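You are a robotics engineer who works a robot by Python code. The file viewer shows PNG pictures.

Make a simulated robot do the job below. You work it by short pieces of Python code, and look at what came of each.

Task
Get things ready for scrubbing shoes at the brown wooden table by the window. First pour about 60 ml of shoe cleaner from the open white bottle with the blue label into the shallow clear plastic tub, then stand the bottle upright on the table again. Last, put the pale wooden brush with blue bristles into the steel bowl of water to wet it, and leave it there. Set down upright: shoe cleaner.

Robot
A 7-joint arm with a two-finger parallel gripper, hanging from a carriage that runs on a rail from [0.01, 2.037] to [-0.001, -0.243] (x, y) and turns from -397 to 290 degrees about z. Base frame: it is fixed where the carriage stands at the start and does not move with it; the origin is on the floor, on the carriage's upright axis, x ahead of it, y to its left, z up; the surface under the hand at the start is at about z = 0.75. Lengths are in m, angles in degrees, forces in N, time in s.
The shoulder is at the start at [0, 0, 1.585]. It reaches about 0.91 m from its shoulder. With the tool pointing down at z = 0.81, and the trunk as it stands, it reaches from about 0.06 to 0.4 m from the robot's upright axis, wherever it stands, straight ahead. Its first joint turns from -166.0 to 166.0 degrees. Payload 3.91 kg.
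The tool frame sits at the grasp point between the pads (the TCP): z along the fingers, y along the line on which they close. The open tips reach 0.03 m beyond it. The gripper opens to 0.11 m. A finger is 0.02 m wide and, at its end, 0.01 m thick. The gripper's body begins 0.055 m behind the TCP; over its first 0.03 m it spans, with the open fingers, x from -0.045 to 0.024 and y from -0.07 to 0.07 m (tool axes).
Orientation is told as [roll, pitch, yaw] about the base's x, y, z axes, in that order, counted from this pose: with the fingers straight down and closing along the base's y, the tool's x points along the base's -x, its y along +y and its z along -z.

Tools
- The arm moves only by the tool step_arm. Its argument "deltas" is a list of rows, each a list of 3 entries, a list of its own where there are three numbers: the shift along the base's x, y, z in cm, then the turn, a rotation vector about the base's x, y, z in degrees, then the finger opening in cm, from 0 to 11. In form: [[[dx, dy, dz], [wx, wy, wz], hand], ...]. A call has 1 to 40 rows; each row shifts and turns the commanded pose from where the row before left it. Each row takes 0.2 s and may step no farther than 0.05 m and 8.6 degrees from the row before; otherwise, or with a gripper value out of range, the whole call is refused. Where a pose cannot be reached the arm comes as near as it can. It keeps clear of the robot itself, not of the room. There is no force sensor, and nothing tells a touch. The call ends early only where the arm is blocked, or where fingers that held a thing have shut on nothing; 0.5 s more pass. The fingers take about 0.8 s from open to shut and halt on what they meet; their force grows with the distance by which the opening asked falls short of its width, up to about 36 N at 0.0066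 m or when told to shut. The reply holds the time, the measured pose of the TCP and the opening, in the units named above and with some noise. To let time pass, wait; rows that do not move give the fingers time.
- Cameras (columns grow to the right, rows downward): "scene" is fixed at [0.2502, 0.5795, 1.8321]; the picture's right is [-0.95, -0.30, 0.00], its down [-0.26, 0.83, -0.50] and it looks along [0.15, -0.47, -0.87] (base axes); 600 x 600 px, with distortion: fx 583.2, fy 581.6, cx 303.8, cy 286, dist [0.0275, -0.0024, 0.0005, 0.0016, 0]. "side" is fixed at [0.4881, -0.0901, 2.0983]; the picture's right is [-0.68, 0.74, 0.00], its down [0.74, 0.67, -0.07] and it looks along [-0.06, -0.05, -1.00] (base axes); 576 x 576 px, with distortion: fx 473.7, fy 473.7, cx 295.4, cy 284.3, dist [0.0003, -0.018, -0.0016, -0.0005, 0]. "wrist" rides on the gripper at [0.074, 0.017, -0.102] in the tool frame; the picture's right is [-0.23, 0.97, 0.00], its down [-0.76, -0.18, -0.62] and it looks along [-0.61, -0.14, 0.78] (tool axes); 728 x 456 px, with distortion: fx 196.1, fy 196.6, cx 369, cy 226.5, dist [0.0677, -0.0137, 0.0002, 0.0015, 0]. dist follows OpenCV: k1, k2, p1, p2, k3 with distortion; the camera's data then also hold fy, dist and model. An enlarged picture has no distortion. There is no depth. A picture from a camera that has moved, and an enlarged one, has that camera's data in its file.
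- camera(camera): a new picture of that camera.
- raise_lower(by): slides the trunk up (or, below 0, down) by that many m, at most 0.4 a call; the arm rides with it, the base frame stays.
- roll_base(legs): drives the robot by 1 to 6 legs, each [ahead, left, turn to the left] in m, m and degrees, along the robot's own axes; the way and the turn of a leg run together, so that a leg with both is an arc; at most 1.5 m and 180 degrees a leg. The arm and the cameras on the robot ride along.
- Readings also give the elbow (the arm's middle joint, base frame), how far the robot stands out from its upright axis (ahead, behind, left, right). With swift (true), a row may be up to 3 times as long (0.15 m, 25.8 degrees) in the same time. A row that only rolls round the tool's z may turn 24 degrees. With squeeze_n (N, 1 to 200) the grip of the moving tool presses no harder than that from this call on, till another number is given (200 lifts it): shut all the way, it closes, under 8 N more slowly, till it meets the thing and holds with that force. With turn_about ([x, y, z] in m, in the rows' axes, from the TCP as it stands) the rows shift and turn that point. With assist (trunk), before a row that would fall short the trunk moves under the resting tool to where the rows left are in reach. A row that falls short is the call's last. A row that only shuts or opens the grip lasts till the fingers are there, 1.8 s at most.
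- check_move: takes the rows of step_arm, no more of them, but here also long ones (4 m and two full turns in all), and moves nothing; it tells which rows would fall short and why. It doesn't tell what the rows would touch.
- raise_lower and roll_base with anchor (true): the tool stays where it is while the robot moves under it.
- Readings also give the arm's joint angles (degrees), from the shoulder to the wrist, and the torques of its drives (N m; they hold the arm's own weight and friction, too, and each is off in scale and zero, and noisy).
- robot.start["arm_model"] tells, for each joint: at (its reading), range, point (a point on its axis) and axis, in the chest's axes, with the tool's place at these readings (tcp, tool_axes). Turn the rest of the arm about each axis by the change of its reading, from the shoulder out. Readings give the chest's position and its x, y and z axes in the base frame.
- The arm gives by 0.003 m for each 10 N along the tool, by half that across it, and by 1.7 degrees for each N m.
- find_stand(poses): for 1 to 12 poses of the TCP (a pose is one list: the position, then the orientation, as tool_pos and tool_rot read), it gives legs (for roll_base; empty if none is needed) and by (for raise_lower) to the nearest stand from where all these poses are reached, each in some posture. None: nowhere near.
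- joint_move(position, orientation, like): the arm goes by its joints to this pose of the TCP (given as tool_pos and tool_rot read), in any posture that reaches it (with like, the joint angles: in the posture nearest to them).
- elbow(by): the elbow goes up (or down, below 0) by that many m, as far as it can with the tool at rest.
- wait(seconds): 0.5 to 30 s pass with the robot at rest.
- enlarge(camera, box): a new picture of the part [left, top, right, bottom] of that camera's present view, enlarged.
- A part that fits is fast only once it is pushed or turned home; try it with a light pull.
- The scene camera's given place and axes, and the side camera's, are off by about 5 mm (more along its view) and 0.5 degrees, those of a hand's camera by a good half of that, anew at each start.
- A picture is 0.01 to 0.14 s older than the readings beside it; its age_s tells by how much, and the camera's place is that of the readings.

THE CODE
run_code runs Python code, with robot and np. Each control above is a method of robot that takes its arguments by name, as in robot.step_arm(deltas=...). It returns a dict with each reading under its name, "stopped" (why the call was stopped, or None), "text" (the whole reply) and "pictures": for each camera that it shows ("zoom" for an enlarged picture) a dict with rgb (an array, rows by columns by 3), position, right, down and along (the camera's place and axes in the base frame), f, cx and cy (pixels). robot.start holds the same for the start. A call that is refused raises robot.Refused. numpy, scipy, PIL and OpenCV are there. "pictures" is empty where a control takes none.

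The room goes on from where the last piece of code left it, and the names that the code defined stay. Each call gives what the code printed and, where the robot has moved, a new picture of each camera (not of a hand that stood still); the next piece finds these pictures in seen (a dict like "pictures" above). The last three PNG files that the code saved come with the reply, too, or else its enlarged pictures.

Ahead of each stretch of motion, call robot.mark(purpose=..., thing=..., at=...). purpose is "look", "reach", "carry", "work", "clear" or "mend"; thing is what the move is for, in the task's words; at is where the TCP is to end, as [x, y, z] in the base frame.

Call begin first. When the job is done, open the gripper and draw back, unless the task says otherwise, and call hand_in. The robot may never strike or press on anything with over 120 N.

Request:
begin()

```text
The code runs in /workdir/runs/start0.
time_s: 0.0
tool_pos: [0.4373, -0.2896, 1.0794]
tool_rot: [0.0, 0.0, -0.1]
finger_gap: 0.1097
joint angles: [14.4, 26.1, 28.8, 73.7, -12.3, -96.8, -42.2]
joint torques: [-0.13, 17.66, -1.79, 8.01, -0.03, -0.1, 0.08]
elbow: [0.1738, -0.0637, 1.2778]
trunk travel left (down, up): [-0.507, 0.073]
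robot x, y, heading: [-0.0023, -0.0048, 0.1]
stands out: [0.492, 0.094, 0.094, 0.361]
chest position: [-0.0006, 0.0004, 1.5848]
chest axes: [[1.0, 0.0, 0.0], [0.0, 1.0, 0.0], [0.0, 0.0, 1.0]]
at 0 s; pictures: scene, wrist, side
```

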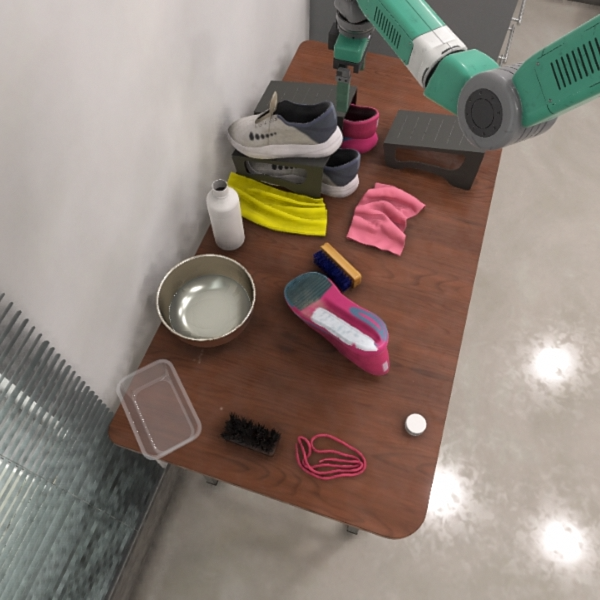

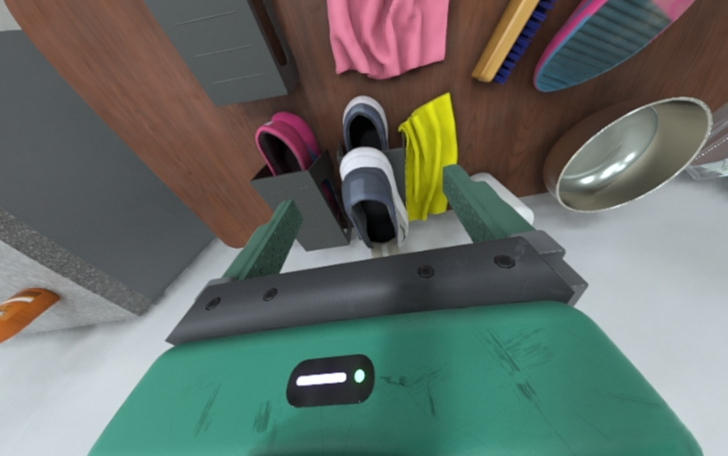

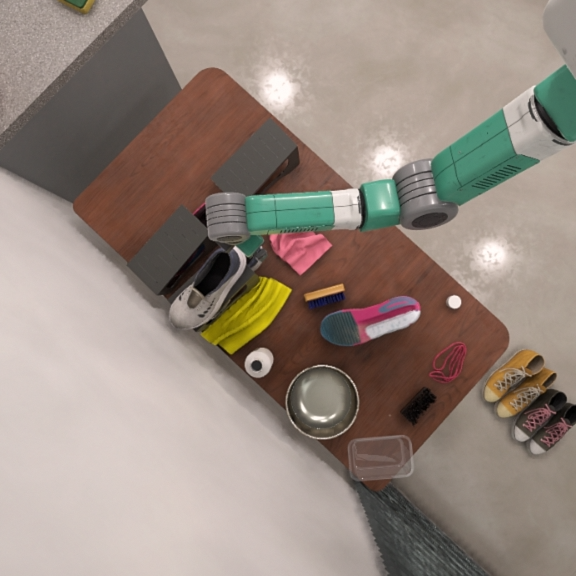

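```python
import json
print({k:v for k,v in robot.start.items() if k not in('pictures',)})
for k,p in robot.start['pictures'].items():
    print(k,{a:b for a,b in p.items() if a!='rgb'})
Z={}
Z['sb']=robot.enlarge(camera='scene',box=[175,165,275,265])['pictures']['zoom']
Z['tb']=robot.enlarge(camera='side',box=[210,315,306,411])['pictures']['zoom']
Z['st']=robot.enlarge(camera='scene',box=[100,350,220,470])['pictures']['zoom']
print({a:b for a,b in Z['sb'].items() if a!='rgb'},Z['sb']['rgb'].shape)
```

```text
{'stopped': None, 'text': 'time_s: 0.0\ntool_pos: [0.4373, -0.2896, 1.0794]\ntool_rot: [0.0, 0.0, -0.1]\nfinger_gap: 0.1097\njoint angles: [14.4, 26.1, 28.8, 73.7, -12.3, -96.8, -42.2]\njoint torques: [-0.13, 17.66, -1.79, 8.01, -0.03, -0.1, 0.08]\nelbow: [0.1738, -0.0637, 1.2778]\ntrunk travel left (down, up): [-0.507, 0.073]\nrobot x, y, heading: [-0.0023, -0.0048, 0.1]\nstands out: [0.492, 0.094, 0.094, 0.361]\nchest position: [-0.0006, 0.0004, 1.5848]\nchest axes: [[1.0, 0.0, 0.0], [0.0, 1.0, 0.0], [0.0, 0.0, 1.0]]', 'time_s': 0.0, 'tool_pos': [0.4373, -0.2896, 1.0794], 'tool_rot': [0.0, 0.0, -0.1], 'finger_gap': 0.1097, 'joint angles': [14.4, 26.1, 28.8, 73.7, -12.3, -96.8, -42.2], 'joint torques': [-0.13, 17.66, -1.79, 8.01, -0.03, -0.1, 0.08], 'elbow': [0.1738, -0.0637, 1.2778], 'trunk travel left (down, up)': [-0.507, 0.073], 'robot x, y, heading': [-0.0023, -0.0048, 0.1], 'stands out': [0.492, 0.094, 0.094, 0.361], 'chest position': [-0.0006, 0.0004, 1.5848], 'chest axes': [[1.0, 0.0, 0.0], [0.0, 1.0, 0.0], [0.0, 0.0, 1.0]], 'arm_model': {'at': [14.44, 26.08, 28.8, 73.73, -12.3, -96.8, -42.19], 'range': [[-164.0, 164.0], [-66.0, 124.0], [-147.0, 147.0], [2.0, 147.0], [-164.0, 164.0], [-115.0, 115.0], [-172.0, 172.0]], 'point': [[0.0, 0.0, 0.1028], [0.0, 0.0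, 0.0], [0.0454, -0.0117, -0.0958], [0.1755, -0.0639, -0.3049], [0.2652, -0.1344, -0.3283], [0.4374, -0.2906, -0.3006], [0.4374, -0.2906, -0.3706]], 'axis': [[0.0, 0.0, -1.0], [-0.2494, -0.9684, 0.0], [0.4258, -0.1097, -0.8981], [-0.6376, -0.7407, -0.2118], [0.7356, -0.667, 0.1183], [-0.6717, -0.7408, -0.0002], [0.0001, 0.0002, -1.0]], 'slides': [False, False, False, False, False, False, False], 'tcp': [0.4375, -0.2905, -0.5056], 'tool_axes': [[-1.0, 0.0002, -0.0001], [0.0002, 1.0, 0.0002], [0.0001, 0.0002, -1.0]]}}
scene {'position': array([0.2502, 0.5795, 1.8321]), 'right': array([-0.9525, -0.3044,  0.    ]), 'down': array([-0.2639,  0.826 , -0.4981]), 'along': array([ 0.1516, -0.4745, -0.8671]), 'f': 583.2, 'cx': 303.8, 'cy': 286.0, 'fy': 581.6, 'dist': array([ 0.0275, -0.0024,  0.0005,  0.0016,  0.    ]), 'model': 'radial', 'age_s': 0.047}
wrist {'position': array([ 0.3641, -0.2729,  1.1821]), 'right': array([2.295e-01, 9.733e-01, 4.000e-04]), 'down': array([ 0.7614, -0.1798,  0.6228]), 'along': array([ 0.6063, -0.1427, -0.7823]), 'f': 196.1, 'cx': 369.0, 'cy': 226.5, 'fy': 196.6, 'dist': array([ 0.0677, -0.0137,  0.0002,  0.0015,  0.    ]), 'model': 'radial', 'age_s': 0.039}
side {'position': array([ 0.4881, -0.0901,  2.0983]), 'right': array([-0.6757,  0.7371,  0.    ]), 'down': array([ 0.7351,  0.6739, -0.0746]), 'along': array([-0.055 , -0.0504, -0.9972]), 'f': 473.7, 'cx': 295.4, 'cy': 284.3, 'fy': 473.7, 'dist': array([ 0.0003, -0.018 , -0.0016, -0.0005,  0.    ]), 'model': 'radial', 'age_s': 0.048}
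{'position': array([0.2502, 0.5795, 1.8321]), 'right': array([-0.9525, -0.3044,  0.    ]), 'down': array([-0.2639,  0.826 , -0.4981]), 'along': array([ 0.1516, -0.4745, -0.8671]), 'f': 3491.8, 'cx': 771.4, 'cy': 725.9, 'age_s': 0.047} (600, 600, 3)
at 0 s; pictures: 002_zoom.png, 003_zoom.png, 004_zoom.png
```

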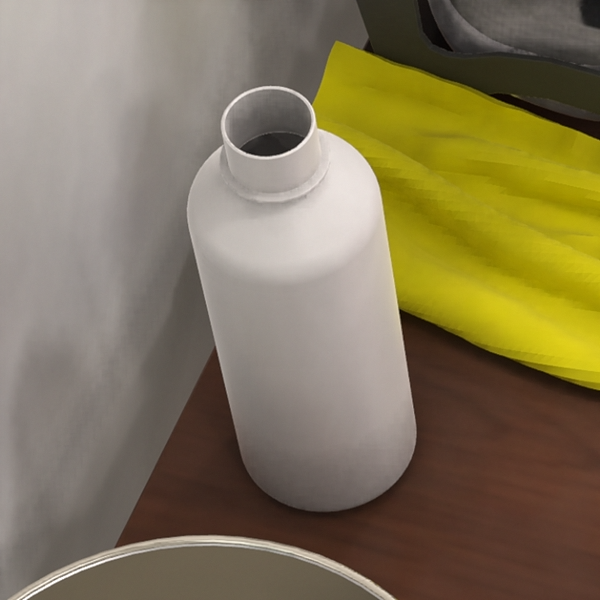

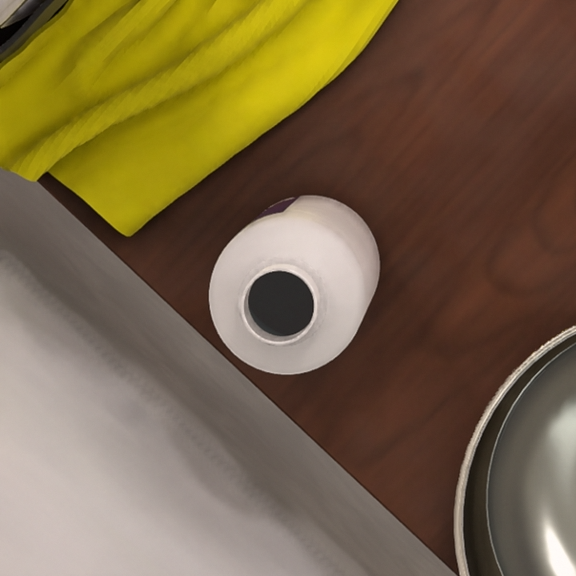

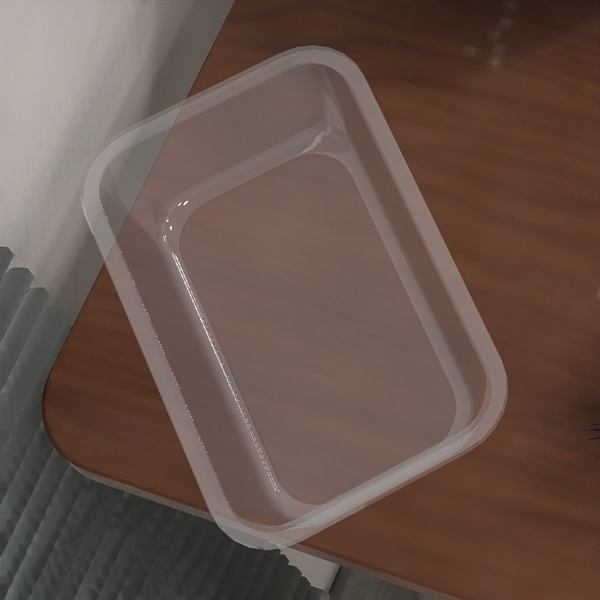

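```python
Z['tt']=robot.enlarge(camera='side',box=[332,410,428,506])['pictures']['zoom']
Z['tbr']=robot.enlarge(camera='side',box=[280,250,376,346])['pictures']['zoom']
Z['sbr']=robot.enlarge(camera='scene',box=[285,220,385,320])['pictures']['zoom']
```

```text
at 0 s; pictures: 005_zoom.png, 006_zoom.png, 007_zoom.png
```

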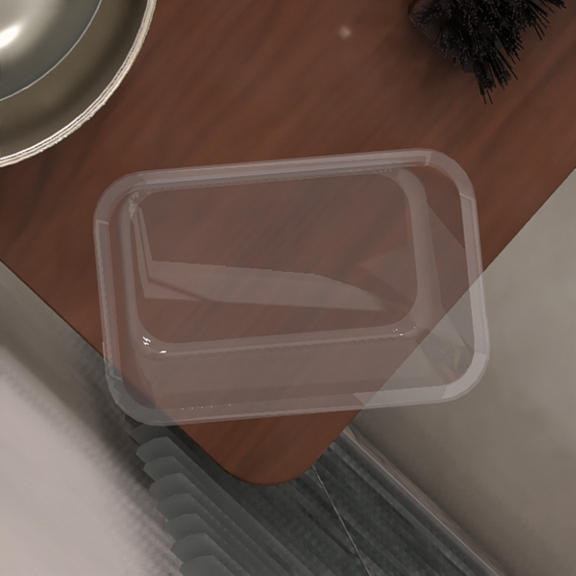

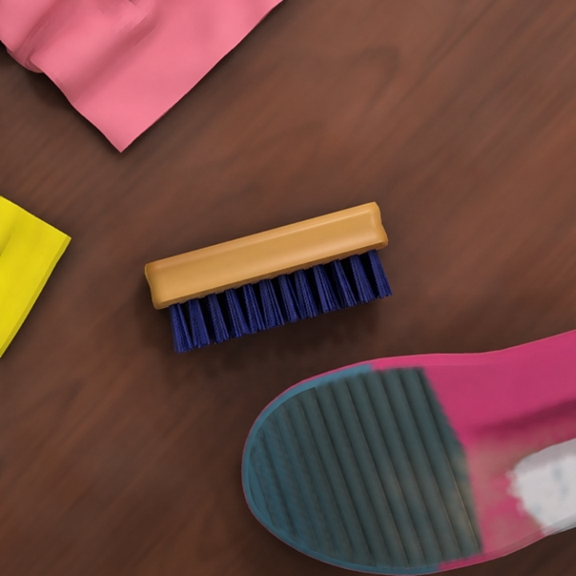

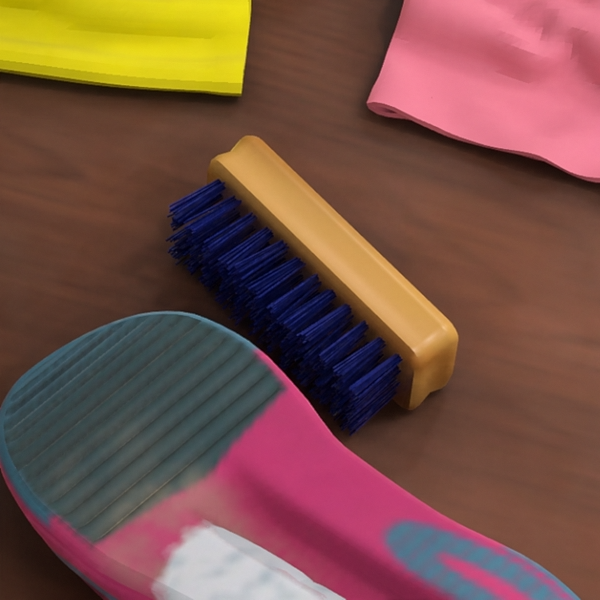

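```python
Z['tbo']=robot.enlarge(camera='side',box=[274,354,370,450])['pictures']['zoom']
Z['sbo']=robot.enlarge(camera='scene',box=[146,240,266,360])['pictures']['zoom']
Z['w0']=robot.enlarge(camera='wrist',box=[440,140,600,260])['pictures']['zoom']
```

```text
at 0 s; pictures: 008_zoom.png, 009_zoom.png, 010_zoom.png
```

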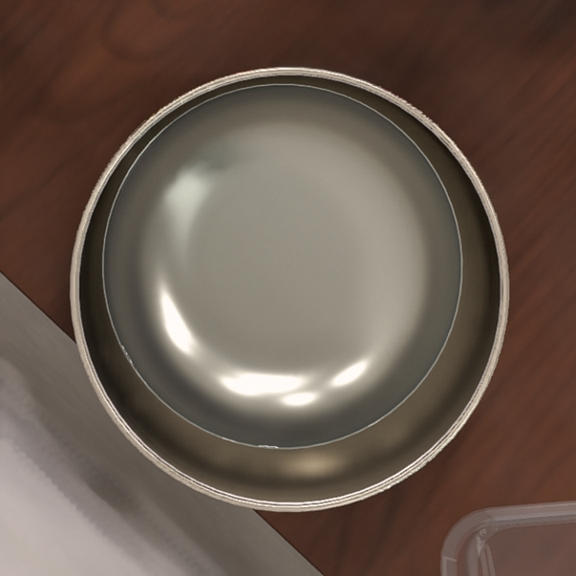

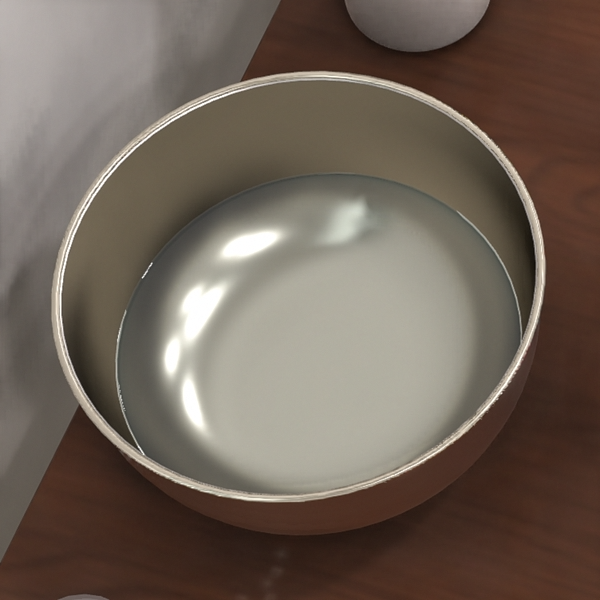

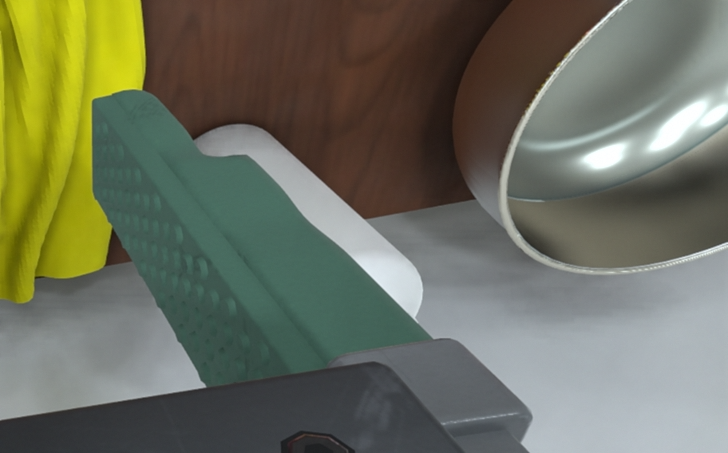

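```python
import cv2
from PIL import Image, ImageDraw
from scipy.spatial.transform import Rotation as Rot
from scipy.optimize import least_squares
np.set_printoptions(precision=4,suppress=True,linewidth=160)
def ray(p,u,v):
    fx=p['f'];fy=p.get('fy',fx)
    if 'dist' in p:
        K=np.array([[fx,0,p['cx']],[0,fy,p['cy']],[0,0,1.]])
        x,y=cv2.undistortPointsIter(np.array([[[u,v]]],float),K,np.array(p['dist']),None,None,(3,100,1e-9))[0,0]
    else:
        x=(u-p['cx'])/fx;y=(v-p['cy'])/fy
    d=np.array(p['right'])*x+np.array(p['down'])*y+np.array(p['along'])
    return np.array(p['position']),d/np.linalg.norm(d)
def onz(p,u,v,z):
    o,d=ray(p,u,v);return o+d*(z-o[2])/d[2]
def proj(p,X):
    X=np.atleast_2d(X)-np.array(p['position'])
    x=X@p['right']/(X@p['along']);y=X@p['down']/(X@p['along'])
    if 'dist' in p:
        k1,k2,p1,p2,k3=p['dist'];r=x*x+y*y;s=1+k1*r+k2*r*r+k3*r**3
        x,y=x*s+2*p1*x*y+p2*(r+2*x*x),y*s+p1*(r+2*y*y)+2*p2*x*y
    return np.c_[x*p['f']+p['cx'],y*p.get('fy',p['f'])+p['cy']]
def tri(*obs):
    A=np.zeros((3,3));b=np.zeros(3);rs=[]
    for p,u,v in obs:
        o,d=ray(p,u,v);M=np.eye(3)-np.outer(d,d);A+=M;b+=M@o;rs.append((o,M))
    X=np.linalg.solve(A,b)
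    return X,[round(float(np.linalg.norm(M@(X-o))),4) for o,M in rs]
print('mouth',tri((Z['sb'],268.5,122),(Z['tb'],279.5,305)))
print('yellow corner',tri((Z['sbr'],241,95),(Z['tbr'],71,238)))
print('pink corner',tri((Z['sbr'],367,104),(Z['tbr'],121,152)))
print('yellow corner2',tri((Z['sb'],335,41),(Z['tb'],129,236)))
def fitcirc(obs,c0,r0):
    def f(q):
        r=[]
        for p,pts in obs:
            for u,v in pts:
                X=onz(p,u,v,q[2]);r.append(np.hypot(*(X[:2]-q[:2]))-q[3])
        return r
    s=least_squares(f,[*c0,r0]);return s.x,np.abs(s.fun).max()
print('bowl rim',fitcirc([(Z['tbo'],[(290,67),(70,290),(510,290),(290,512)]),(Z['sbo'],[(320,71),(52,310),(546,265),(280,502)])],[0.6,0.2,0.83],0.1))
print('water',fitcirc([(Z['tbo'],[(280,84),(103,265),(462,265),(280,448)]),(Z['sbo'],[(335,173),(116,365),(521,335),(460,212),(148,268)])],[0.6,0.2,0.79],0.08))
print('mouth',fitcirc([(Z['tb'],[(280,266),(241,305),(318,305),(280,344)]),(Z['sb'],[(270,86),(221,123),(316,120),(267,158)])],[0.66,0.0,0.92],0.015))
for z in (0.74,0.75,0.76):
    print(z,onz(Z['sb'],325,512,z),onz(Z['sb'],416,440,z),onz(Z['sb'],243,465,z),onz(Z['tb'],315,195,z),onz(Z['tb'],380,265,z))
# table edge
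for z in (0.74,0.75,0.76):
    print(z,onz(Z['sb'],214,348,z),onz(Z['sb'],120,540,z),onz(Z['tb'],45,185,z),onz(Z['tb'],450,572,z),onz(Z['st'],233,2,z),onz(Z['st'],70,325,z),onz(Z['tt'],2,263,z),onz(Z['tt'],220,467,z))
```

```text
mouth (array([ 0.6359, -0.0836,  0.9294]), [0.0008, 0.0008])
yellow corner (array([ 0.433 , -0.155 ,  0.7456]), [0.0013, 0.0013])
pink corner (array([ 0.3865, -0.1653,  0.7461]), [0.0013, 0.0013])
yellow corner2 (array([ 0.6544, -0.1533,  0.8872]), [0.0084, 0.0084])
bowl rim (array([0.6009, 0.1095, 0.8295, 0.0968]), np.float64(0.0012311865853737863))
water (array([0.6012, 0.1093, 0.7715, 0.0829]), np.float64(0.0018776654024389577))
mouth (array([ 0.6359, -0.0836,  0.9297,  0.0156]), np.float64(0.0009234010471981125))
0.74 [ 0.6282 -0.0552  0.74  ] [ 0.6072 -0.0961  0.74  ] [ 0.6653 -0.0655  0.74  ] [ 0.6096 -0.1057  0.74  ] [ 0.613  -0.0606  0.74  ]
0.75 [ 0.6247 -0.0494  0.75  ] [ 0.604  -0.0899  0.75  ] [ 0.6615 -0.0596  0.75  ] [ 0.6087 -0.1056  0.75  ] [ 0.6121 -0.0608  0.75  ]
0.76 [ 0.6212 -0.0436  0.76  ] [ 0.6007 -0.0837  0.76  ] [ 0.6577 -0.0537  0.76  ] [ 0.6078 -0.1055  0.76  ] [ 0.6111 -0.061   0.76  ]
0.74 [ 0.6963 -0.1125  0.74  ] [ 0.6963 -0.0203  0.74  ] [ 0.6929 -0.2036  0.74  ] [0.696  0.0609 0.74  ] [0.6988 0.2225 0.74  ] [0.7003 0.3638 0.74  ] [0.6955 0.2401 0.74  ] [0.6957 0.3779 0.74  ]
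0.75 [ 0.6923 -0.1062  0.75  ] [ 0.6922 -0.0148  0.75  ] [ 0.6914 -0.2028  0.75  ] [0.6945 0.0598 0.75  ] [0.6947 0.2257 0.75  ] [0.6962 0.3658 0.75  ] [0.694  0.2377 0.75  ] [0.6941 0.3745 0.75  ]
0.76 [ 0.6882 -0.0999  0.76  ] [ 0.6881 -0.0094  0.76  ] [ 0.6899 -0.2019  0.76  ] [0.6929 0.0587 0.76  ] [0.6906 0.229  0.76  ] [0.6921 0.3678 0.76  ] [0.6924 0.2352 0.76  ] [0.6926 0.371  0.76  ]
at 0 s; pictures: none, as the robot has not moved
```

```python
Z['sh']=robot.enlarge(camera='scene',box=[210,0,420,210])['pictures']['zoom']
Z['th']=robot.enlarge(camera='side',box=[140,180,330,370])['pictures']['zoom']
Z['w1']=robot.enlarge(camera='wrist',box=[420,0,728,230])['pictures']['zoom']
```

```text
at 0 s; pictures: 011_zoom.png, 012_zoom.png, 013_zoom.png
```

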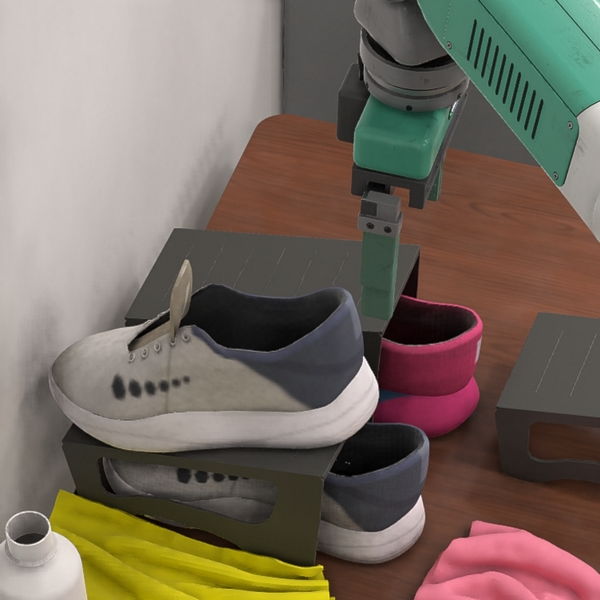

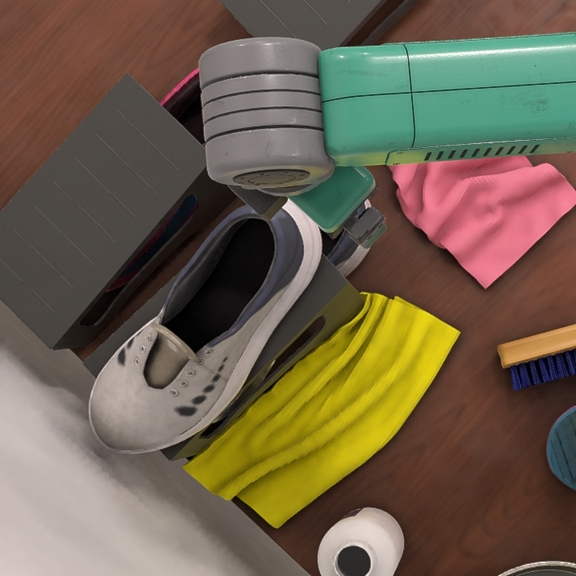

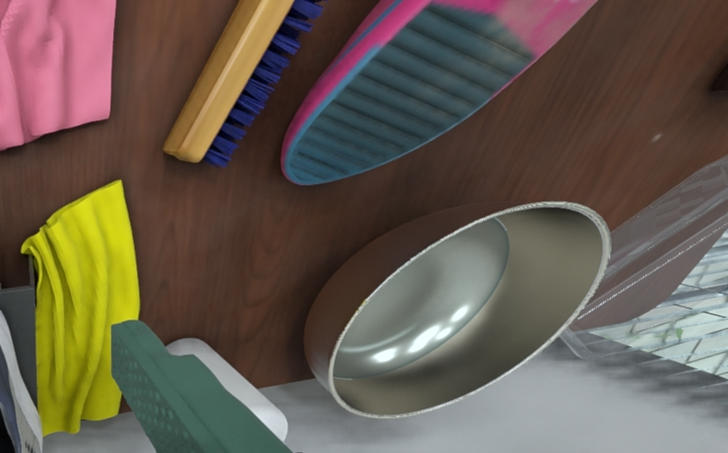

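```python
S0=robot.start['pictures']
print('yellow corner',tri((Z['sbr'],241,95),(Z['tbr'],71,238),(Z['w1'],122,180)))
print('pink corner',tri((Z['sbr'],367,104),(Z['tbr'],121,152),(Z['w1'],109,118)))
print('yellow corner s+w',tri((Z['sbr'],241,95),(Z['w1'],122,180)))
print('pink corner s+w',tri((Z['sbr'],367,104),(Z['w1'],109,118)))
print('rack corner',tri((Z['sh'],324,476),(Z['th'],360,292)))
print('rack corner2',tri((Z['sh'],62,442),(Z['th'],168,460)))
print('shoe toe',tri((Z['sh'],50,378),(Z['th'],100,440)))
print('shoe tongue',tri((Z['sh'],187,261),(Z['th'],175,335)))
print('shoe heel',tri((Z['sh'],345,295),(Z['th'],270,208)))
print('pink toe',tri((Z['sbr'],15,385),(Z['tbr'],245,480),(Z['w1'],287,175)))
# tub rim: rounded rectangle fit
def rr_d(X,q):
    cx,cy,z,a,hl,hw,r=q
    c,s=np.cos(a),np.sin(a);d=X[:2]-[cx,cy]
    u=abs(d[0]*c+d[1]*s)-(hl-r);v=abs(-d[0]*s+d[1]*c)-(hw-r)
    return np.hypot(max(u,0),max(v,0))+min(max(u,v),0)-r
def fitrr(obs,q0):
    f=lambda q:[rr_d(onz(p,u,v,q[2]),q) for p,pts in obs for u,v in pts]
    s=least_squares(f,q0);return s.x,np.abs(s.fun).max()
rim=fitrr([(Z['tt'],[(150,168),(280,158),(420,148),(460,162),(477,200),(484,280),(490,350),(478,385),(440,404),(300,415),(160,425),(122,411),(106,375),(93,220),(107,186)]),
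 (Z['st'],[(290,49),(200,92),(118,133),(88,172),(82,205),(150,372),(218,525),(250,548),(290,545),(390,492),(478,443),(507,395),(497,348),(425,200),(360,70),(325,46)])],[0.63,0.33,0.8,2.3,0.09,0.06,0.02])
print('rim',rim,np.degrees(rim[0][3]))
fl=fitrr([(Z['tt'],[(170,190),(280,181),(380,174),(410,205),(417,295),(390,325),(280,333),(175,342),(145,315),(138,220)]),
 (Z['st'],[(310,154),(250,180),(200,205),(180,245),(230,370),(280,485),(320,504),(380,475),(440,442),(457,400),(400,280),(345,167)])],[0.63,0.33,0.75,2.3,0.07,0.04,0.02])
print('floor',fl,np.degrees(fl[0][3]))
```

```text
yellow corner (array([ 0.4327, -0.1488,  0.7591]), [0.0028, 0.006, 0.0041])
pink corner (array([ 0.3867, -0.1592,  0.7587]), [0.0025, 0.0058, 0.004])
yellow corner s+w (array([ 0.4326, -0.1449,  0.7601]), [0.0008, 0.0008])
pink corner s+w (array([ 0.3868, -0.1555,  0.7596]), [0.0008, 0.0008])
rack corner (array([ 0.4684, -0.236 ,  0.876 ]), [0.0015, 0.0015])
rack corner2 (array([ 0.6969, -0.268 ,  0.8039]), [0.0007, 0.0007])
shoe toe (array([ 0.7253, -0.3226,  0.8142]), [0.0028, 0.0028])
shoe tongue (array([ 0.5935, -0.3048,  0.9883]), [0.0007, 0.0007])
shoe heel (array([ 0.4747, -0.3194,  0.9775]), [0.0044, 0.0044])
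pink toe (array([ 0.4657, -0.0083,  0.7574]), [0.0093, 0.0103, 0.005])
rim (array([0.6091, 0.3337, 0.7847, 2.3901, 0.088 , 0.0568, 0.0244]), np.float64(0.00241829702778203)) 136.94021018140992
floor (array([0.6083, 0.3339, 0.7423, 2.3871, 0.0648, 0.0348, 0.0008]), np.float64(0.0028939442355408636)) 136.76907435389447
at 0 s; pictures: none, as the robot has not moved
```

```python
def tiles(cam,x0,y0,x1,y1,w,h):
    out=[]
    for y in range(y0,y1,h-4):
        for x in range(x0,x1,w-4):
            H,W=S0[cam]['rgb'].shape[:2]
            xx=min(x,W-w);yy=min(y,H-h)
            out.append(robot.enlarge(camera=cam,box=[xx,yy,xx+w,yy+h])['pictures']['zoom'])
    return out
T={'scene':tiles('scene',105,35,495,540,200,200),'side':tiles('side',70,65,510,490,160,160),'wrist':tiles('wrist',20,0,728,220,182,114)}
GX0,GX1,GY0,GY1,RES=0.08,0.74,-0.85,0.45,0.001
def ortho(ts,z,x0=GX0,x1=GX1,y0=GY0,y1=GY1,res=RES):
    xs=np.arange(x0,x1,res);ys=np.arange(y0,y1,res)
    YY,XX=np.meshgrid(ys,xs)
    P=np.c_[XX.ravel(),YY.ravel(),np.full(XX.size,z)]
    img=np.zeros(XX.shape+(3,),np.uint8)
    for p in ts:
        uv=proj(p,P).reshape(XX.shape+(2,)).astype(np.float32)
        H,W=p['rgb'].shape[:2]
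        m=(uv[...,0]>1)&(uv[...,0]<W-2)&(uv[...,1]>1)&(uv[...,1]<H-2)&(((P-p['position'])@p['along']).reshape(XX.shape)>0)
        w=cv2.remap(np.ascontiguousarray(p['rgb']),uv[...,0],uv[...,1],cv2.INTER_LINEAR)
        img[m]=w[m]
    return img
O={k:ortho(v,0.75) for k,v in T.items()}
for k in O: Image.fromarray(O[k]).save(f'o_{k}.png')
```

```text
at 0 s; pictures: o_scene.png, o_side.png, o_wrist.png
```

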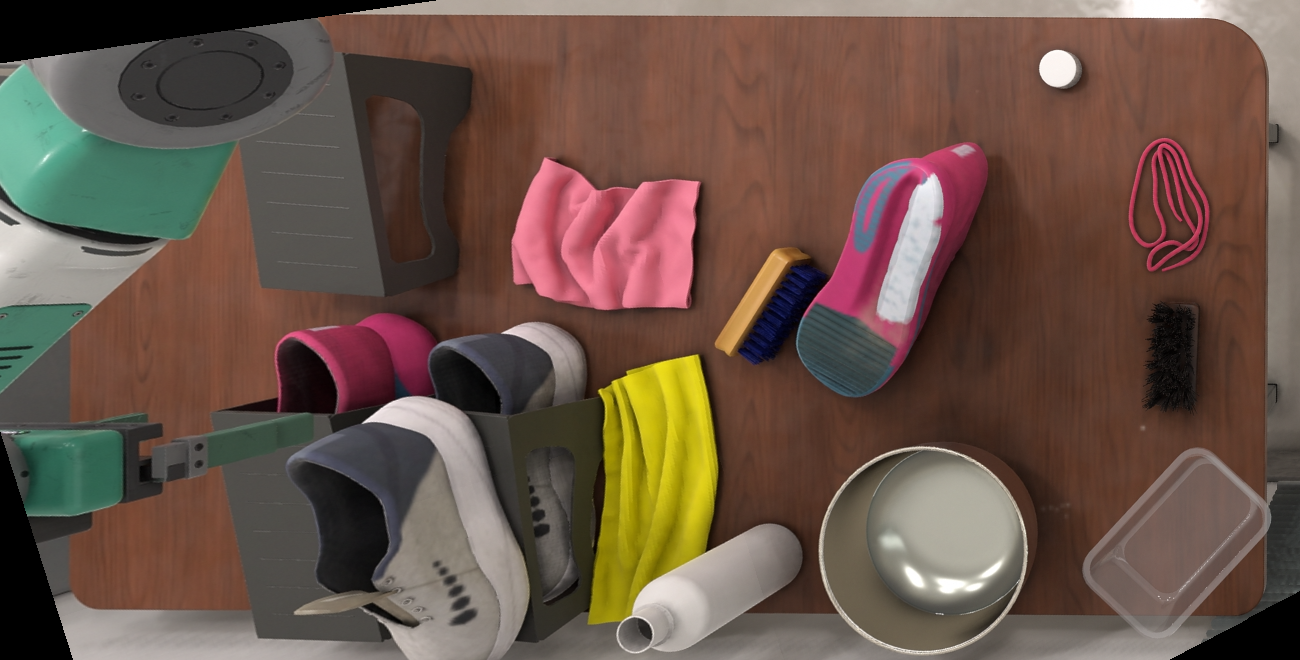

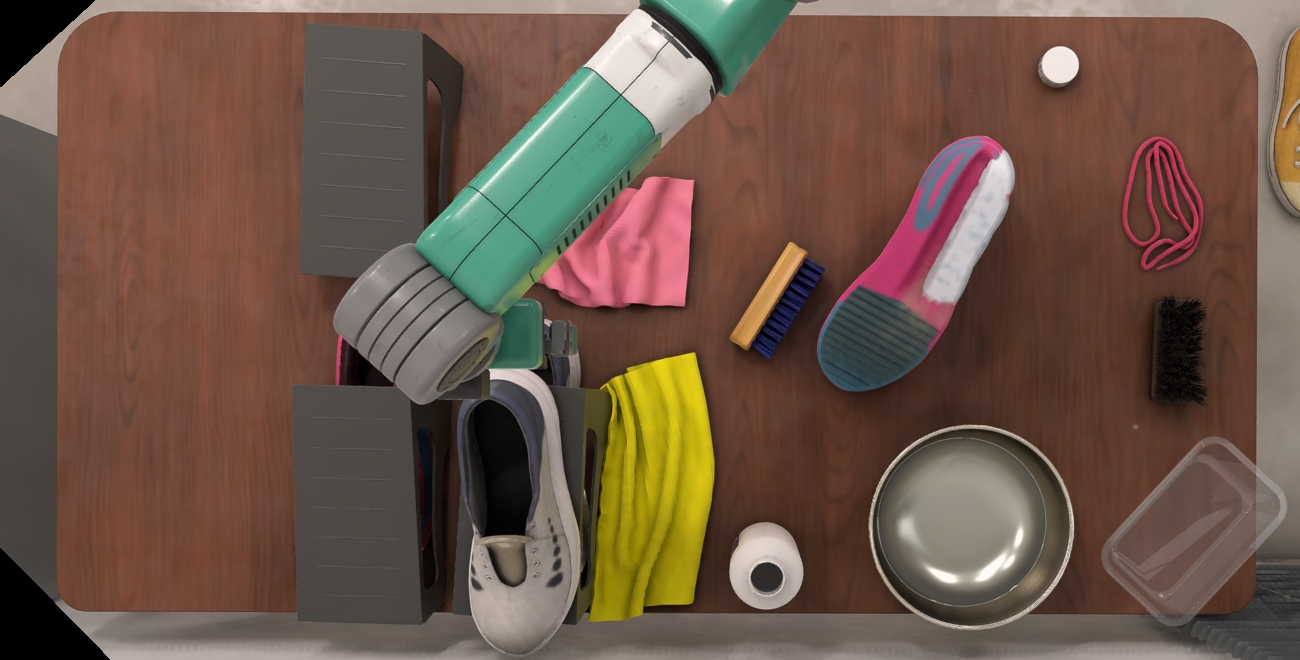

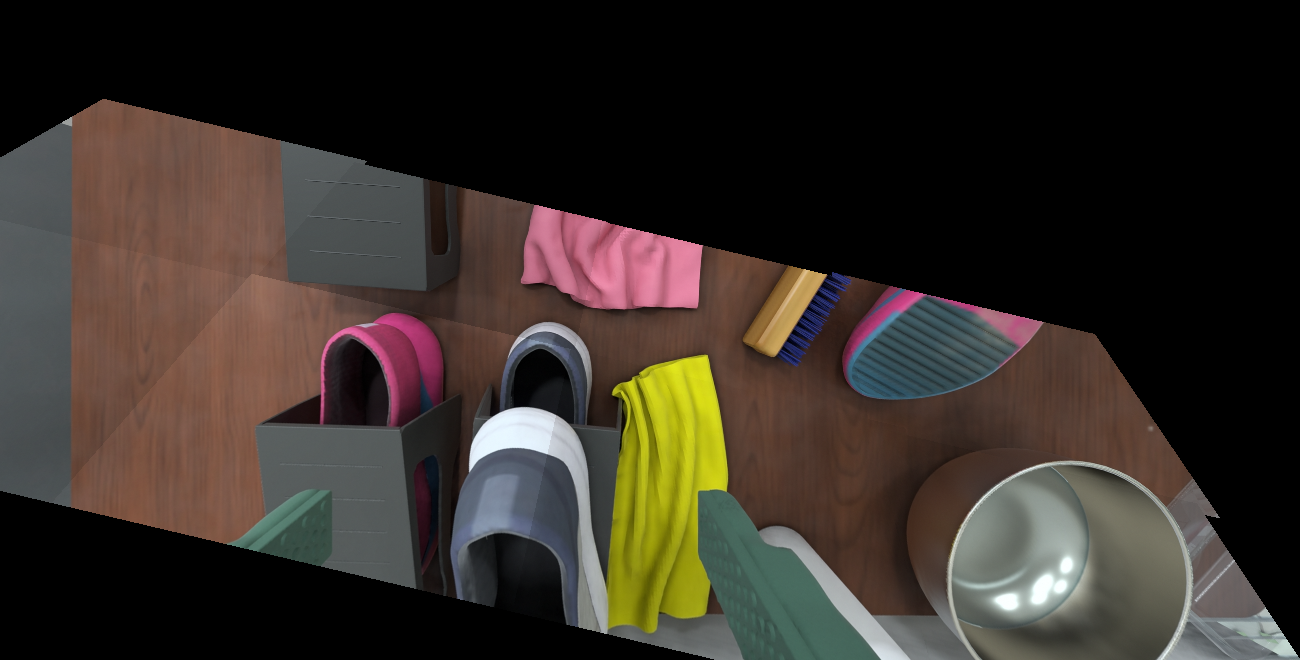

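```python
def woodmask(im):
    f=cv2.GaussianBlur(im,(0,0),1).astype(float);r,g,b=f[...,0],f[...,1],f[...,2]
    return (r>50)&(r<165)&(g/ (r+1e-6)>0.5)&(g/(r+1e-6)<0.8)&(b/(g+1e-6)>0.68)&(b/(g+1e-6)<1.0)
def hp(im):
    g=np.log(im.astype(np.float32).mean(2)+5)
    return cv2.GaussianBlur(g,(0,0),1.2)-cv2.GaussianBlur(g,(0,0),5)
def match(A,B,h=26,s=20,step=22,thr=0.7):
    a,b=hp(A),hp(B);ma,mb=woodmask(A),woodmask(B);out=[]
    for i in range(h+s,A.shape[0]-h-s,step):
        for j in range(h+s,A.shape[1]-h-s,step):
            if ma[i-h-6:i+h+6,j-h-6:j+h+6].mean()<0.998: continue
            r=cv2.matchTemplate(b[i-h-s:i+h+s,j-h-s:j+h+s],a[i-h:i+h,j-h:j+h],cv2.TM_CCOEFF_NORMED)
            _,mx,_,(u,v)=cv2.minMaxLoc(r)
            if mx<thr or not(0<u<2*s and 0<v<2*s): continue
            du=0.5*(r[v,u-1]-r[v,u+1])/(r[v,u-1]-2*mx+r[v,u+1]);dv=0.5*(r[v-1,u]-r[v+1,u])/(r[v-1,u]-2*mx+r[v+1,u])
            i2,j2=i+v-s,j+u-s
            if mb[i2-h:i2+h,j2-h:j2+h].mean()<0.99: continue
            out.append((i,j,i2+dv,j2+du,mx))
    return np.array(out)
M={}
for a,b in (('scene','side'),('scene','wrist'),('side','wrist')):
    M[a,b]=match(O[a],O[b]);m=M[a,b];print(a,b,len(m),(m[:,2:4]-m[:,:2]).mean(0),(m[:,2:4]-m[:,:2]).std(0))
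cams=['scene','side','wrist']
def corr_pt(cam,ij,q,z):
    P=np.c_[GX0+ij[:,0]*RES,GY0+ij[:,1]*RES,np.full(len(ij),0.75)]
    o=T[cam][0]['position'];d=Rot.from_rotvec(q[3:]).apply(P-o);o=o+q[:3]
    return o+d*((z-o[2])/d[:,2])[:,None]
def res(x):
    Q={c:x[6*i:6*i+6] for i,c in enumerate(cams)};z=x[18];r=[]
    for (a,b),m in M.items():
        r+=list(((corr_pt(a,m[:,:2],Q[a],z)-corr_pt(b,m[:,2:4],Q[b],z))[:,:2]/[0.002,0.001]).ravel())
    for c in cams:
        k=0.55 if c=='wrist' else 1
        r+=list(Q[c][:3]/(0.004*k))+list(Q[c][3:]/np.radians(0.35*k))
    r.append((z-0.75)/0.003)
    return np.array(r)
s=least_squares(res,np.r_[np.zeros(18),0.75],loss='soft_l1',f_scale=2,x_scale=0.003)
CQ={c:s.x[6*i:6*i+6] for i,c in enumerate(cams)};ZT=s.x[18]
for c in cams: print(c,CQ[c][:3],np.degrees(CQ[c][3:]))
print(ZT,np.std(s.fun[:-19]))
print([ (t['position'],t['along']) for t in T['wrist'][:3]])
```

```text
scene side 154 [-0.5672 -8.2216] [0.7667 1.629 ]
scene wrist 30 [1.1232 3.207 ] [0.7388 2.316 ]
side wrist 118 [ 1.8237 12.2518] [1.202  0.8531]
scene [ 0.0002  0.0022 -0.001 ] [-0.1705  0.0337  0.0772]
side [-0.001  -0.0007 -0.0006] [ 0.3217 -0.0801  0.031 ]
wrist [ 0.0002 -0.0004 -0.0001] [-0.2851  0.04   -0.0198]
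0.7511112391406382 0.27636987050335665
[(array([ 0.3641, -0.2729,  1.1821]), array([ 0.6063, -0.1427, -0.7823])), (array([ 0.3641, -0.2729,  1.1821]), array([ 0.6063, -0.1427, -0.7823])), (array([ 0.3641, -0.2729,  1.1821]), array([ 0.6063, -0.1427, -0.7823]))]
at 0 s; pictures: none, as the robot has not moved
```

```python
def fix(p,cam):
    q=CQ[cam];R=Rot.from_rotvec(q[3:]);p=dict(p)
    p['position']=np.array(p['position'])+q[:3]
    for k in('right','down','along'): p[k]=R.apply(np.array(p[k]))
    return p
F={k:fix(p,{'s':'scene','t':'side','w':'wrist'}[k[0]]) for k,p in Z.items()}
print('bowl rim',fitcirc([(F['tbo'],[(290,67),(70,290),(510,290),(290,512)]),(F['sbo'],[(320,71),(52,310),(546,265),(280,502)])],[0.6,0.2,0.83],0.1))
print('water',fitcirc([(F['tbo'],[(280,84),(103,265),(462,265),(280,448)]),(F['sbo'],[(335,173),(116,365),(521,335),(460,212),(148,268)])],[0.6,0.2,0.79],0.08))
mo=fitcirc([(F['tb'],[(280,266),(241,305),(318,305),(280,344)]),(F['sb'],[(270,86),(221,123),(316,120),(267,158)])],[0.66,0.0,0.92],0.015);print('mouth',mo)
print('dark',fitcirc([(F['tb'],[(248,302),(280,336),(257,326),(304,326)]),(F['sb'],[(240,148),(255,136),(278,132),(302,137)])],[0.66,0.0,0.90],0.015))
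rim=fitrr([(F['tt'],[(150,168),(280,158),(420,148),(460,162),(477,200),(484,280),(490,350),(478,385),(440,404),(300,415),(160,425),(122,411),(106,375),(93,220),(107,186)]),
 (F['st'],[(290,49),(200,92),(118,133),(88,172),(82,205),(150,372),(218,525),(250,548),(290,545),(390,492),(478,443),(507,395),(497,348),(425,200),(360,70),(325,46)])],[0.63,0.33,0.8,2.3,0.09,0.06,0.02])
print('rim',rim,np.degrees(rim[0][3]))
print('rack corner',tri((F['sh'],324,476),(F['th'],360,292)))
print('shoe tongue',tri((F['sh'],187,261),(F['th'],175,335)))
BX,BY=mo[0][:2]
# silhouette points: distance of ray from the bottle's axis, and height at the closest point
def sil(p,u,v):
    o,d=ray(p,u,v);t=((np.array([BX,BY])-o[:2])@d[:2])/(d[:2]@d[:2]);X=o+t*d
    return round(float(np.hypot(X[0]-BX,X[1]-BY)),4),round(float(X[2]),4)
for uv in [(187,210),(202,290),(222,372),(241,455),(381,195),(397,290),(416,425),(222,135),(226,165),(317,125),(322,160)]: print(uv,sil(F['sb'],*uv))
def show(p,name,curves=(),scale=2,crop=None):
    im=Image.fromarray(p['rgb']);x0=y0=0
    if crop: im=im.crop(crop);x0,y0=crop[:2]
    im=im.resize((int(im.width*scale),int(im.height*scale)),Image.LANCZOS);d=ImageDraw.Draw(im)
    for c in curves:
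        uv=(proj(p,c)-[x0,y0])*scale
        for u,v in uv: d.ellipse([u-0.8,v-0.8,u+0.8,v+0.8],fill=(255,0,0))
    im.save(name)
def circ(c,r,n=60):
    a=np.linspace(0,2*np.pi,n,endpoint=False);return np.c_[c[0]+r*np.cos(a),c[1]+r*np.sin(a),np.full(n,c[2])]
cs=[circ([BX,BY,mo[0][2]],mo[0][3]),circ([BX,BY,0.755],0.0315),circ([BX,BY,0.89],0.0315)]
show(F['sb'],'a.png',cs,2,(150,60,450,540));show(F['sb'],'b.png',[],4,(170,60,400,300));show(F['tb'],'c.png',cs,4,(190,180,400,390))
```

```text
bowl rim (array([0.5993, 0.114 , 0.8391, 0.0961]), np.float64(0.0006266680354942294))
water (array([0.5992, 0.1138, 0.7821, 0.0822]), np.float64(0.0006125485769259142))
mouth (array([ 0.6345, -0.0782,  0.9373,  0.0155]), np.float64(0.0003782170739801676))
dark (array([131.6045,  53.6119,   1.8642, 141.659 ]), np.float64(0.0008645656615158259))
rim (array([ 0.6065,  0.3366,  0.7971,  2.3559,  0.0856,  0.0552, -0.0004]), np.float64(0.004490600489183868)) 134.98387667158124
rack corner (array([ 0.4683, -0.2289,  0.8856]), [0.0026, 0.0026])
shoe tongue (array([ 0.5925, -0.2977,  0.9962]), [0.0001, 0.0001])
(187, 210) (0.032, 0.9015)
(202, 290) (0.0331, 0.8577)
(222, 372) (0.0327, 0.8092)
(241, 455) (0.0327, 0.7567)
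(381, 195) (0.0331, 0.8922)
(397, 290) (0.0336, 0.839)
(416, 425) (0.0332, 0.756)
(222, 135) (0.0155, 0.935)
(226, 165) (0.0162, 0.9198)
(317, 125) (0.0157, 0.932)
(322, 160) (0.0154, 0.9141)
at 0 s; pictures: a.png, b.png, c.png
```

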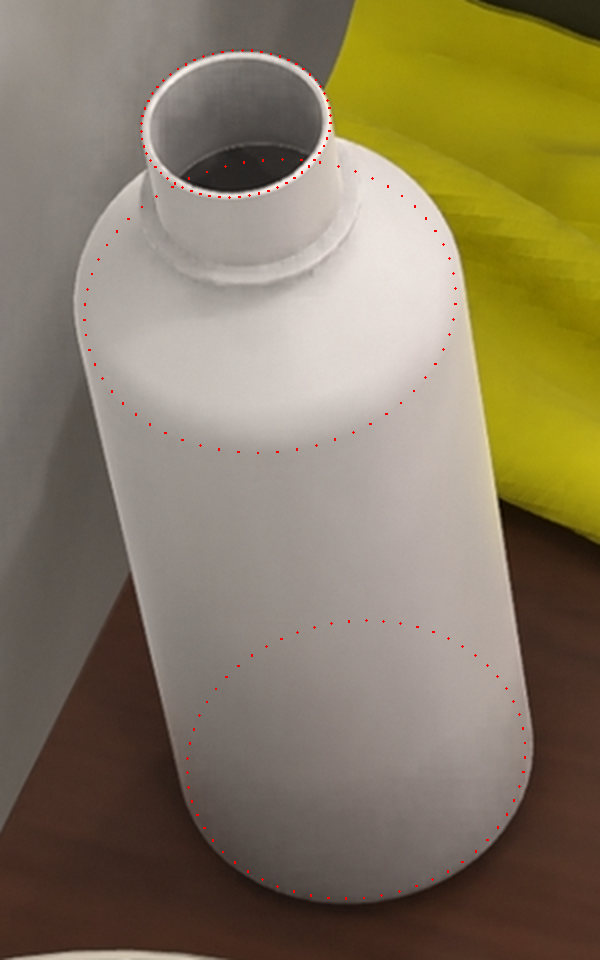

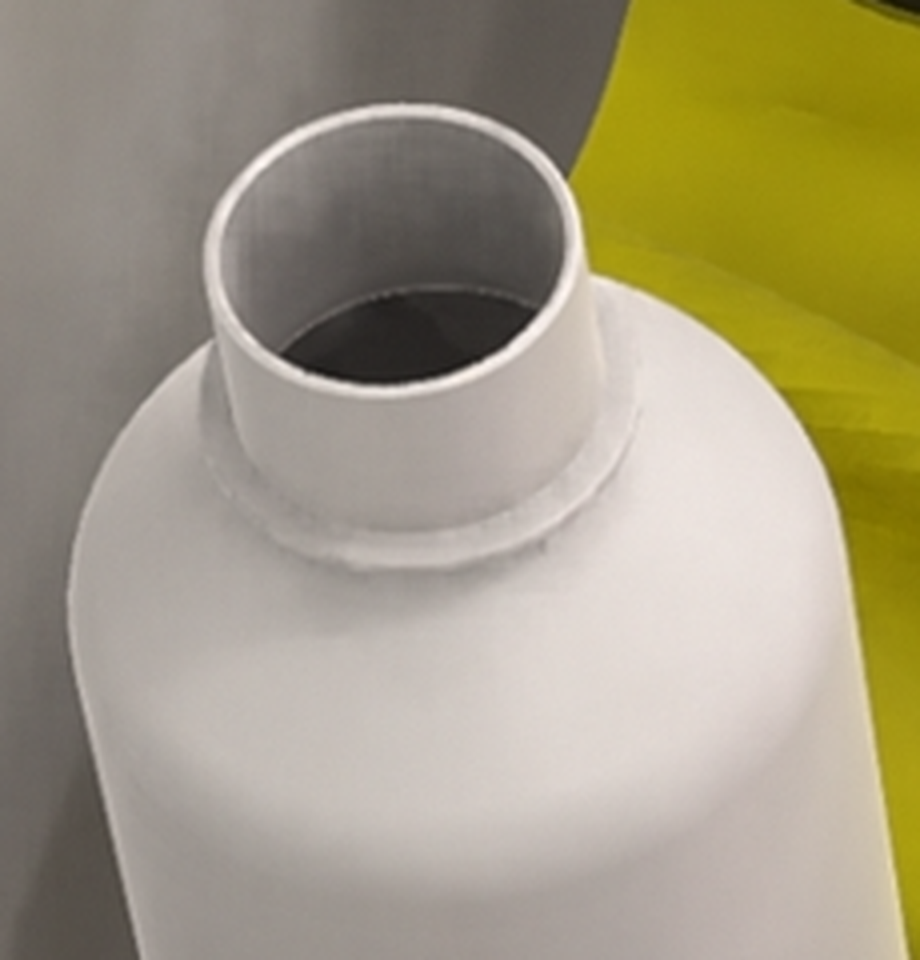

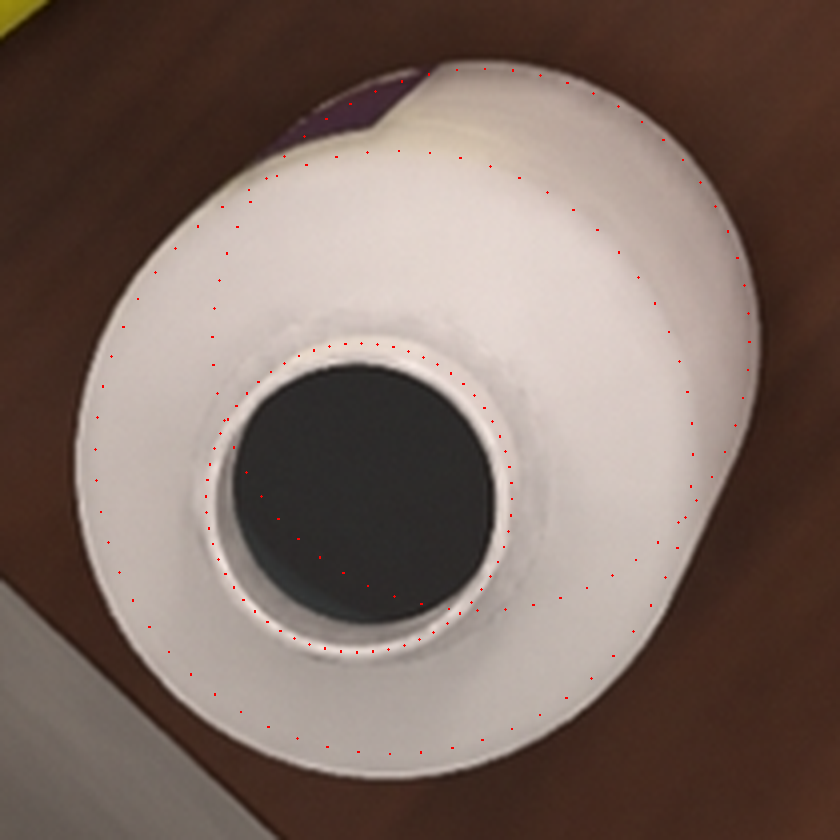

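```python
AM=robot.start['arm_model']
Q0=np.array(AM['at']);PT=np.array(AM['point']);AX=np.array(AM['axis']);AX/=np.linalg.norm(AX,axis=1)[:,None];RNG=np.array(AM['range'])
def fk(q,chest=(0,0,1.585)):
    R=np.eye(3);t=np.zeros(3);pts=[];axs=[]
    for i in range(7):
        pts.append(R@PT[i]+t+chest);axs.append(R@AX[i])
        Ri=Rot.from_rotvec(AX[i]*np.radians(q[i]-Q0[i])).as_matrix()
        t=R@(PT[i]-Ri@PT[i])+t;R=R@Ri
    return R@np.array(AM['tcp'])+t+chest,R@np.array(AM['tool_axes']).T,np.array(pts),np.array(axs)
RD=np.diag([-1.,1,-1])
def R_of(rpy): return Rot.from_euler('xyz',rpy,degrees=True).as_matrix()@RD
def rpy_of(R): return Rot.from_matrix(R@RD).as_euler('xyz',degrees=True)
def ik(q,p,R,chest):
    q=np.array(q,float)
    for _ in range(60):
        pp,RR,pts,axs=fk(q,chest)
        e=np.r_[p-pp,0.3*Rot.from_matrix(R@RR.T).as_rotvec()]
        if np.linalg.norm(e)<1e-5: break
        J=np.r_[np.cross(axs,pp-pts).T,0.3*axs.T]
        q+=np.degrees(J.T@np.linalg.solve(J@J.T+1e-4*np.eye(6),e));q=np.clip(q,RNG[:,0],RNG[:,1])
    return q,np.linalg.norm(e),pts
def Rside(psi,phi,rho=0):
    psi,phi=np.radians([psi,phi]);h=np.array([np.cos(psi),np.sin(psi),0]);z=np.cos(phi)*h-np.sin(phi)*np.array([0,0,1.])
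    x=np.sin(phi)*h+np.cos(phi)*np.array([0,0,1.]);R=np.c_[x,np.cross(z,x),z]
    return R@Rot.from_euler('z',rho,degrees=True).as_matrix()
def rows_from(poses,p0,R0,hands):
    rows=[]
    hands=np.broadcast_to(hands,len(poses))
    for (p,R),h in zip(poses,hands):
        rows.append([[float(v) for v in (p-p0)*100],[float(v) for v in np.degrees(Rot.from_matrix(R@R0.T).as_rotvec())],float(h)]);p0,R0=p,R
    return rows
def sim(poses,q,chest,every=4):
    for i,(p,R) in enumerate(poses):
        q,e,pts=ik(q,p,R,np.array(chest))
        if i%every==0 or i==len(poses)-1: print(i,np.round(q),round(e,4),'tcp',np.round(p,3),'elb',np.round(pts[3],2),'wr',np.round(pts[5],2))
    return q
print('camera place in scene zoom',proj(F['sh'],S0['wrist']['position']))
p0=np.array(robot.start['tool_pos']);R0=R_of(robot.start['tool_rot'])
PSI,PHI=4,22
RG=Rside(PSI,PHI);print(rpy_of(RG))
PG=np.array([BX,BY,0.842])-0.005*RG[:,2]
PRE=PG-0.10*RG[:,2]
DZ=-0.3
n=24
ss=lambda t:t*t*(3-2*t)
poses=[]
for i in range(1,n+1):
    t=i/n
    poses.append((p0+(PRE-[0,0,DZ]-p0)*ss(t),Rside(PSI*t,90+(PHI-90)*t,180*(1-t))))
rows=rows_from(poses,p0,R0,11)
print(max(np.linalg.norm(r[1]) for r in rows))
q=sim(poses,Q0,(0,0,1.585))
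print(robot.check_move(deltas=rows)['text'])
```

```text
camera place in scene zoom [[525.2274 123.8659]]
[   0.   68. -176.]
8.266594956826863
0 [ 15.  24.  28.  76.  -9. -96. -50.] 0.0 tcp [ 0.438 -0.289  1.08 ] elb [ 0.17 -0.06  1.27] wr [ 0.43 -0.29  1.28]
4 [ 15.  17.  25.  86.   2. -91. -77.] 0.0 tcp [ 0.449 -0.267  1.091] elb [ 0.13 -0.05  1.26] wr [ 0.4  -0.27  1.29]
8 [  13.   11.   21.   95.   11.  -84. -102.] 0.0 tcp [ 0.469 -0.225  1.112] elb [ 0.1  -0.04  1.24] wr [ 0.38 -0.23  1.3 ]
12 [  11.    6.   16.  102.   16.  -75. -127.] 0.0 tcp [ 0.494 -0.175  1.137] elb [ 0.07 -0.02  1.23] wr [ 0.37 -0.18  1.3 ]
16 [   8.    2.   12.  106.   19.  -63. -153.] 0.0 tcp [ 0.517 -0.127  1.16 ] elb [ 0.05 -0.01  1.23] wr [ 0.36 -0.13  1.3 ]
20 [  -5.   -1.   21.  106.   23.  -49. -172.] 0.0546 tcp [ 0.533 -0.094  1.177] elb [ 0.03 -0.01  1.23] wr [ 0.36 -0.1   1.28]
23 [ -76.  -23.   72.  105.   14.  -29. -172.] 0.0 tcp [ 0.537 -0.085  1.181] elb [ 0.   -0.13  1.25] wr [ 0.35 -0.1   1.26]
every row is in reach
at 0 s; pictures: scene, wrist, side
```

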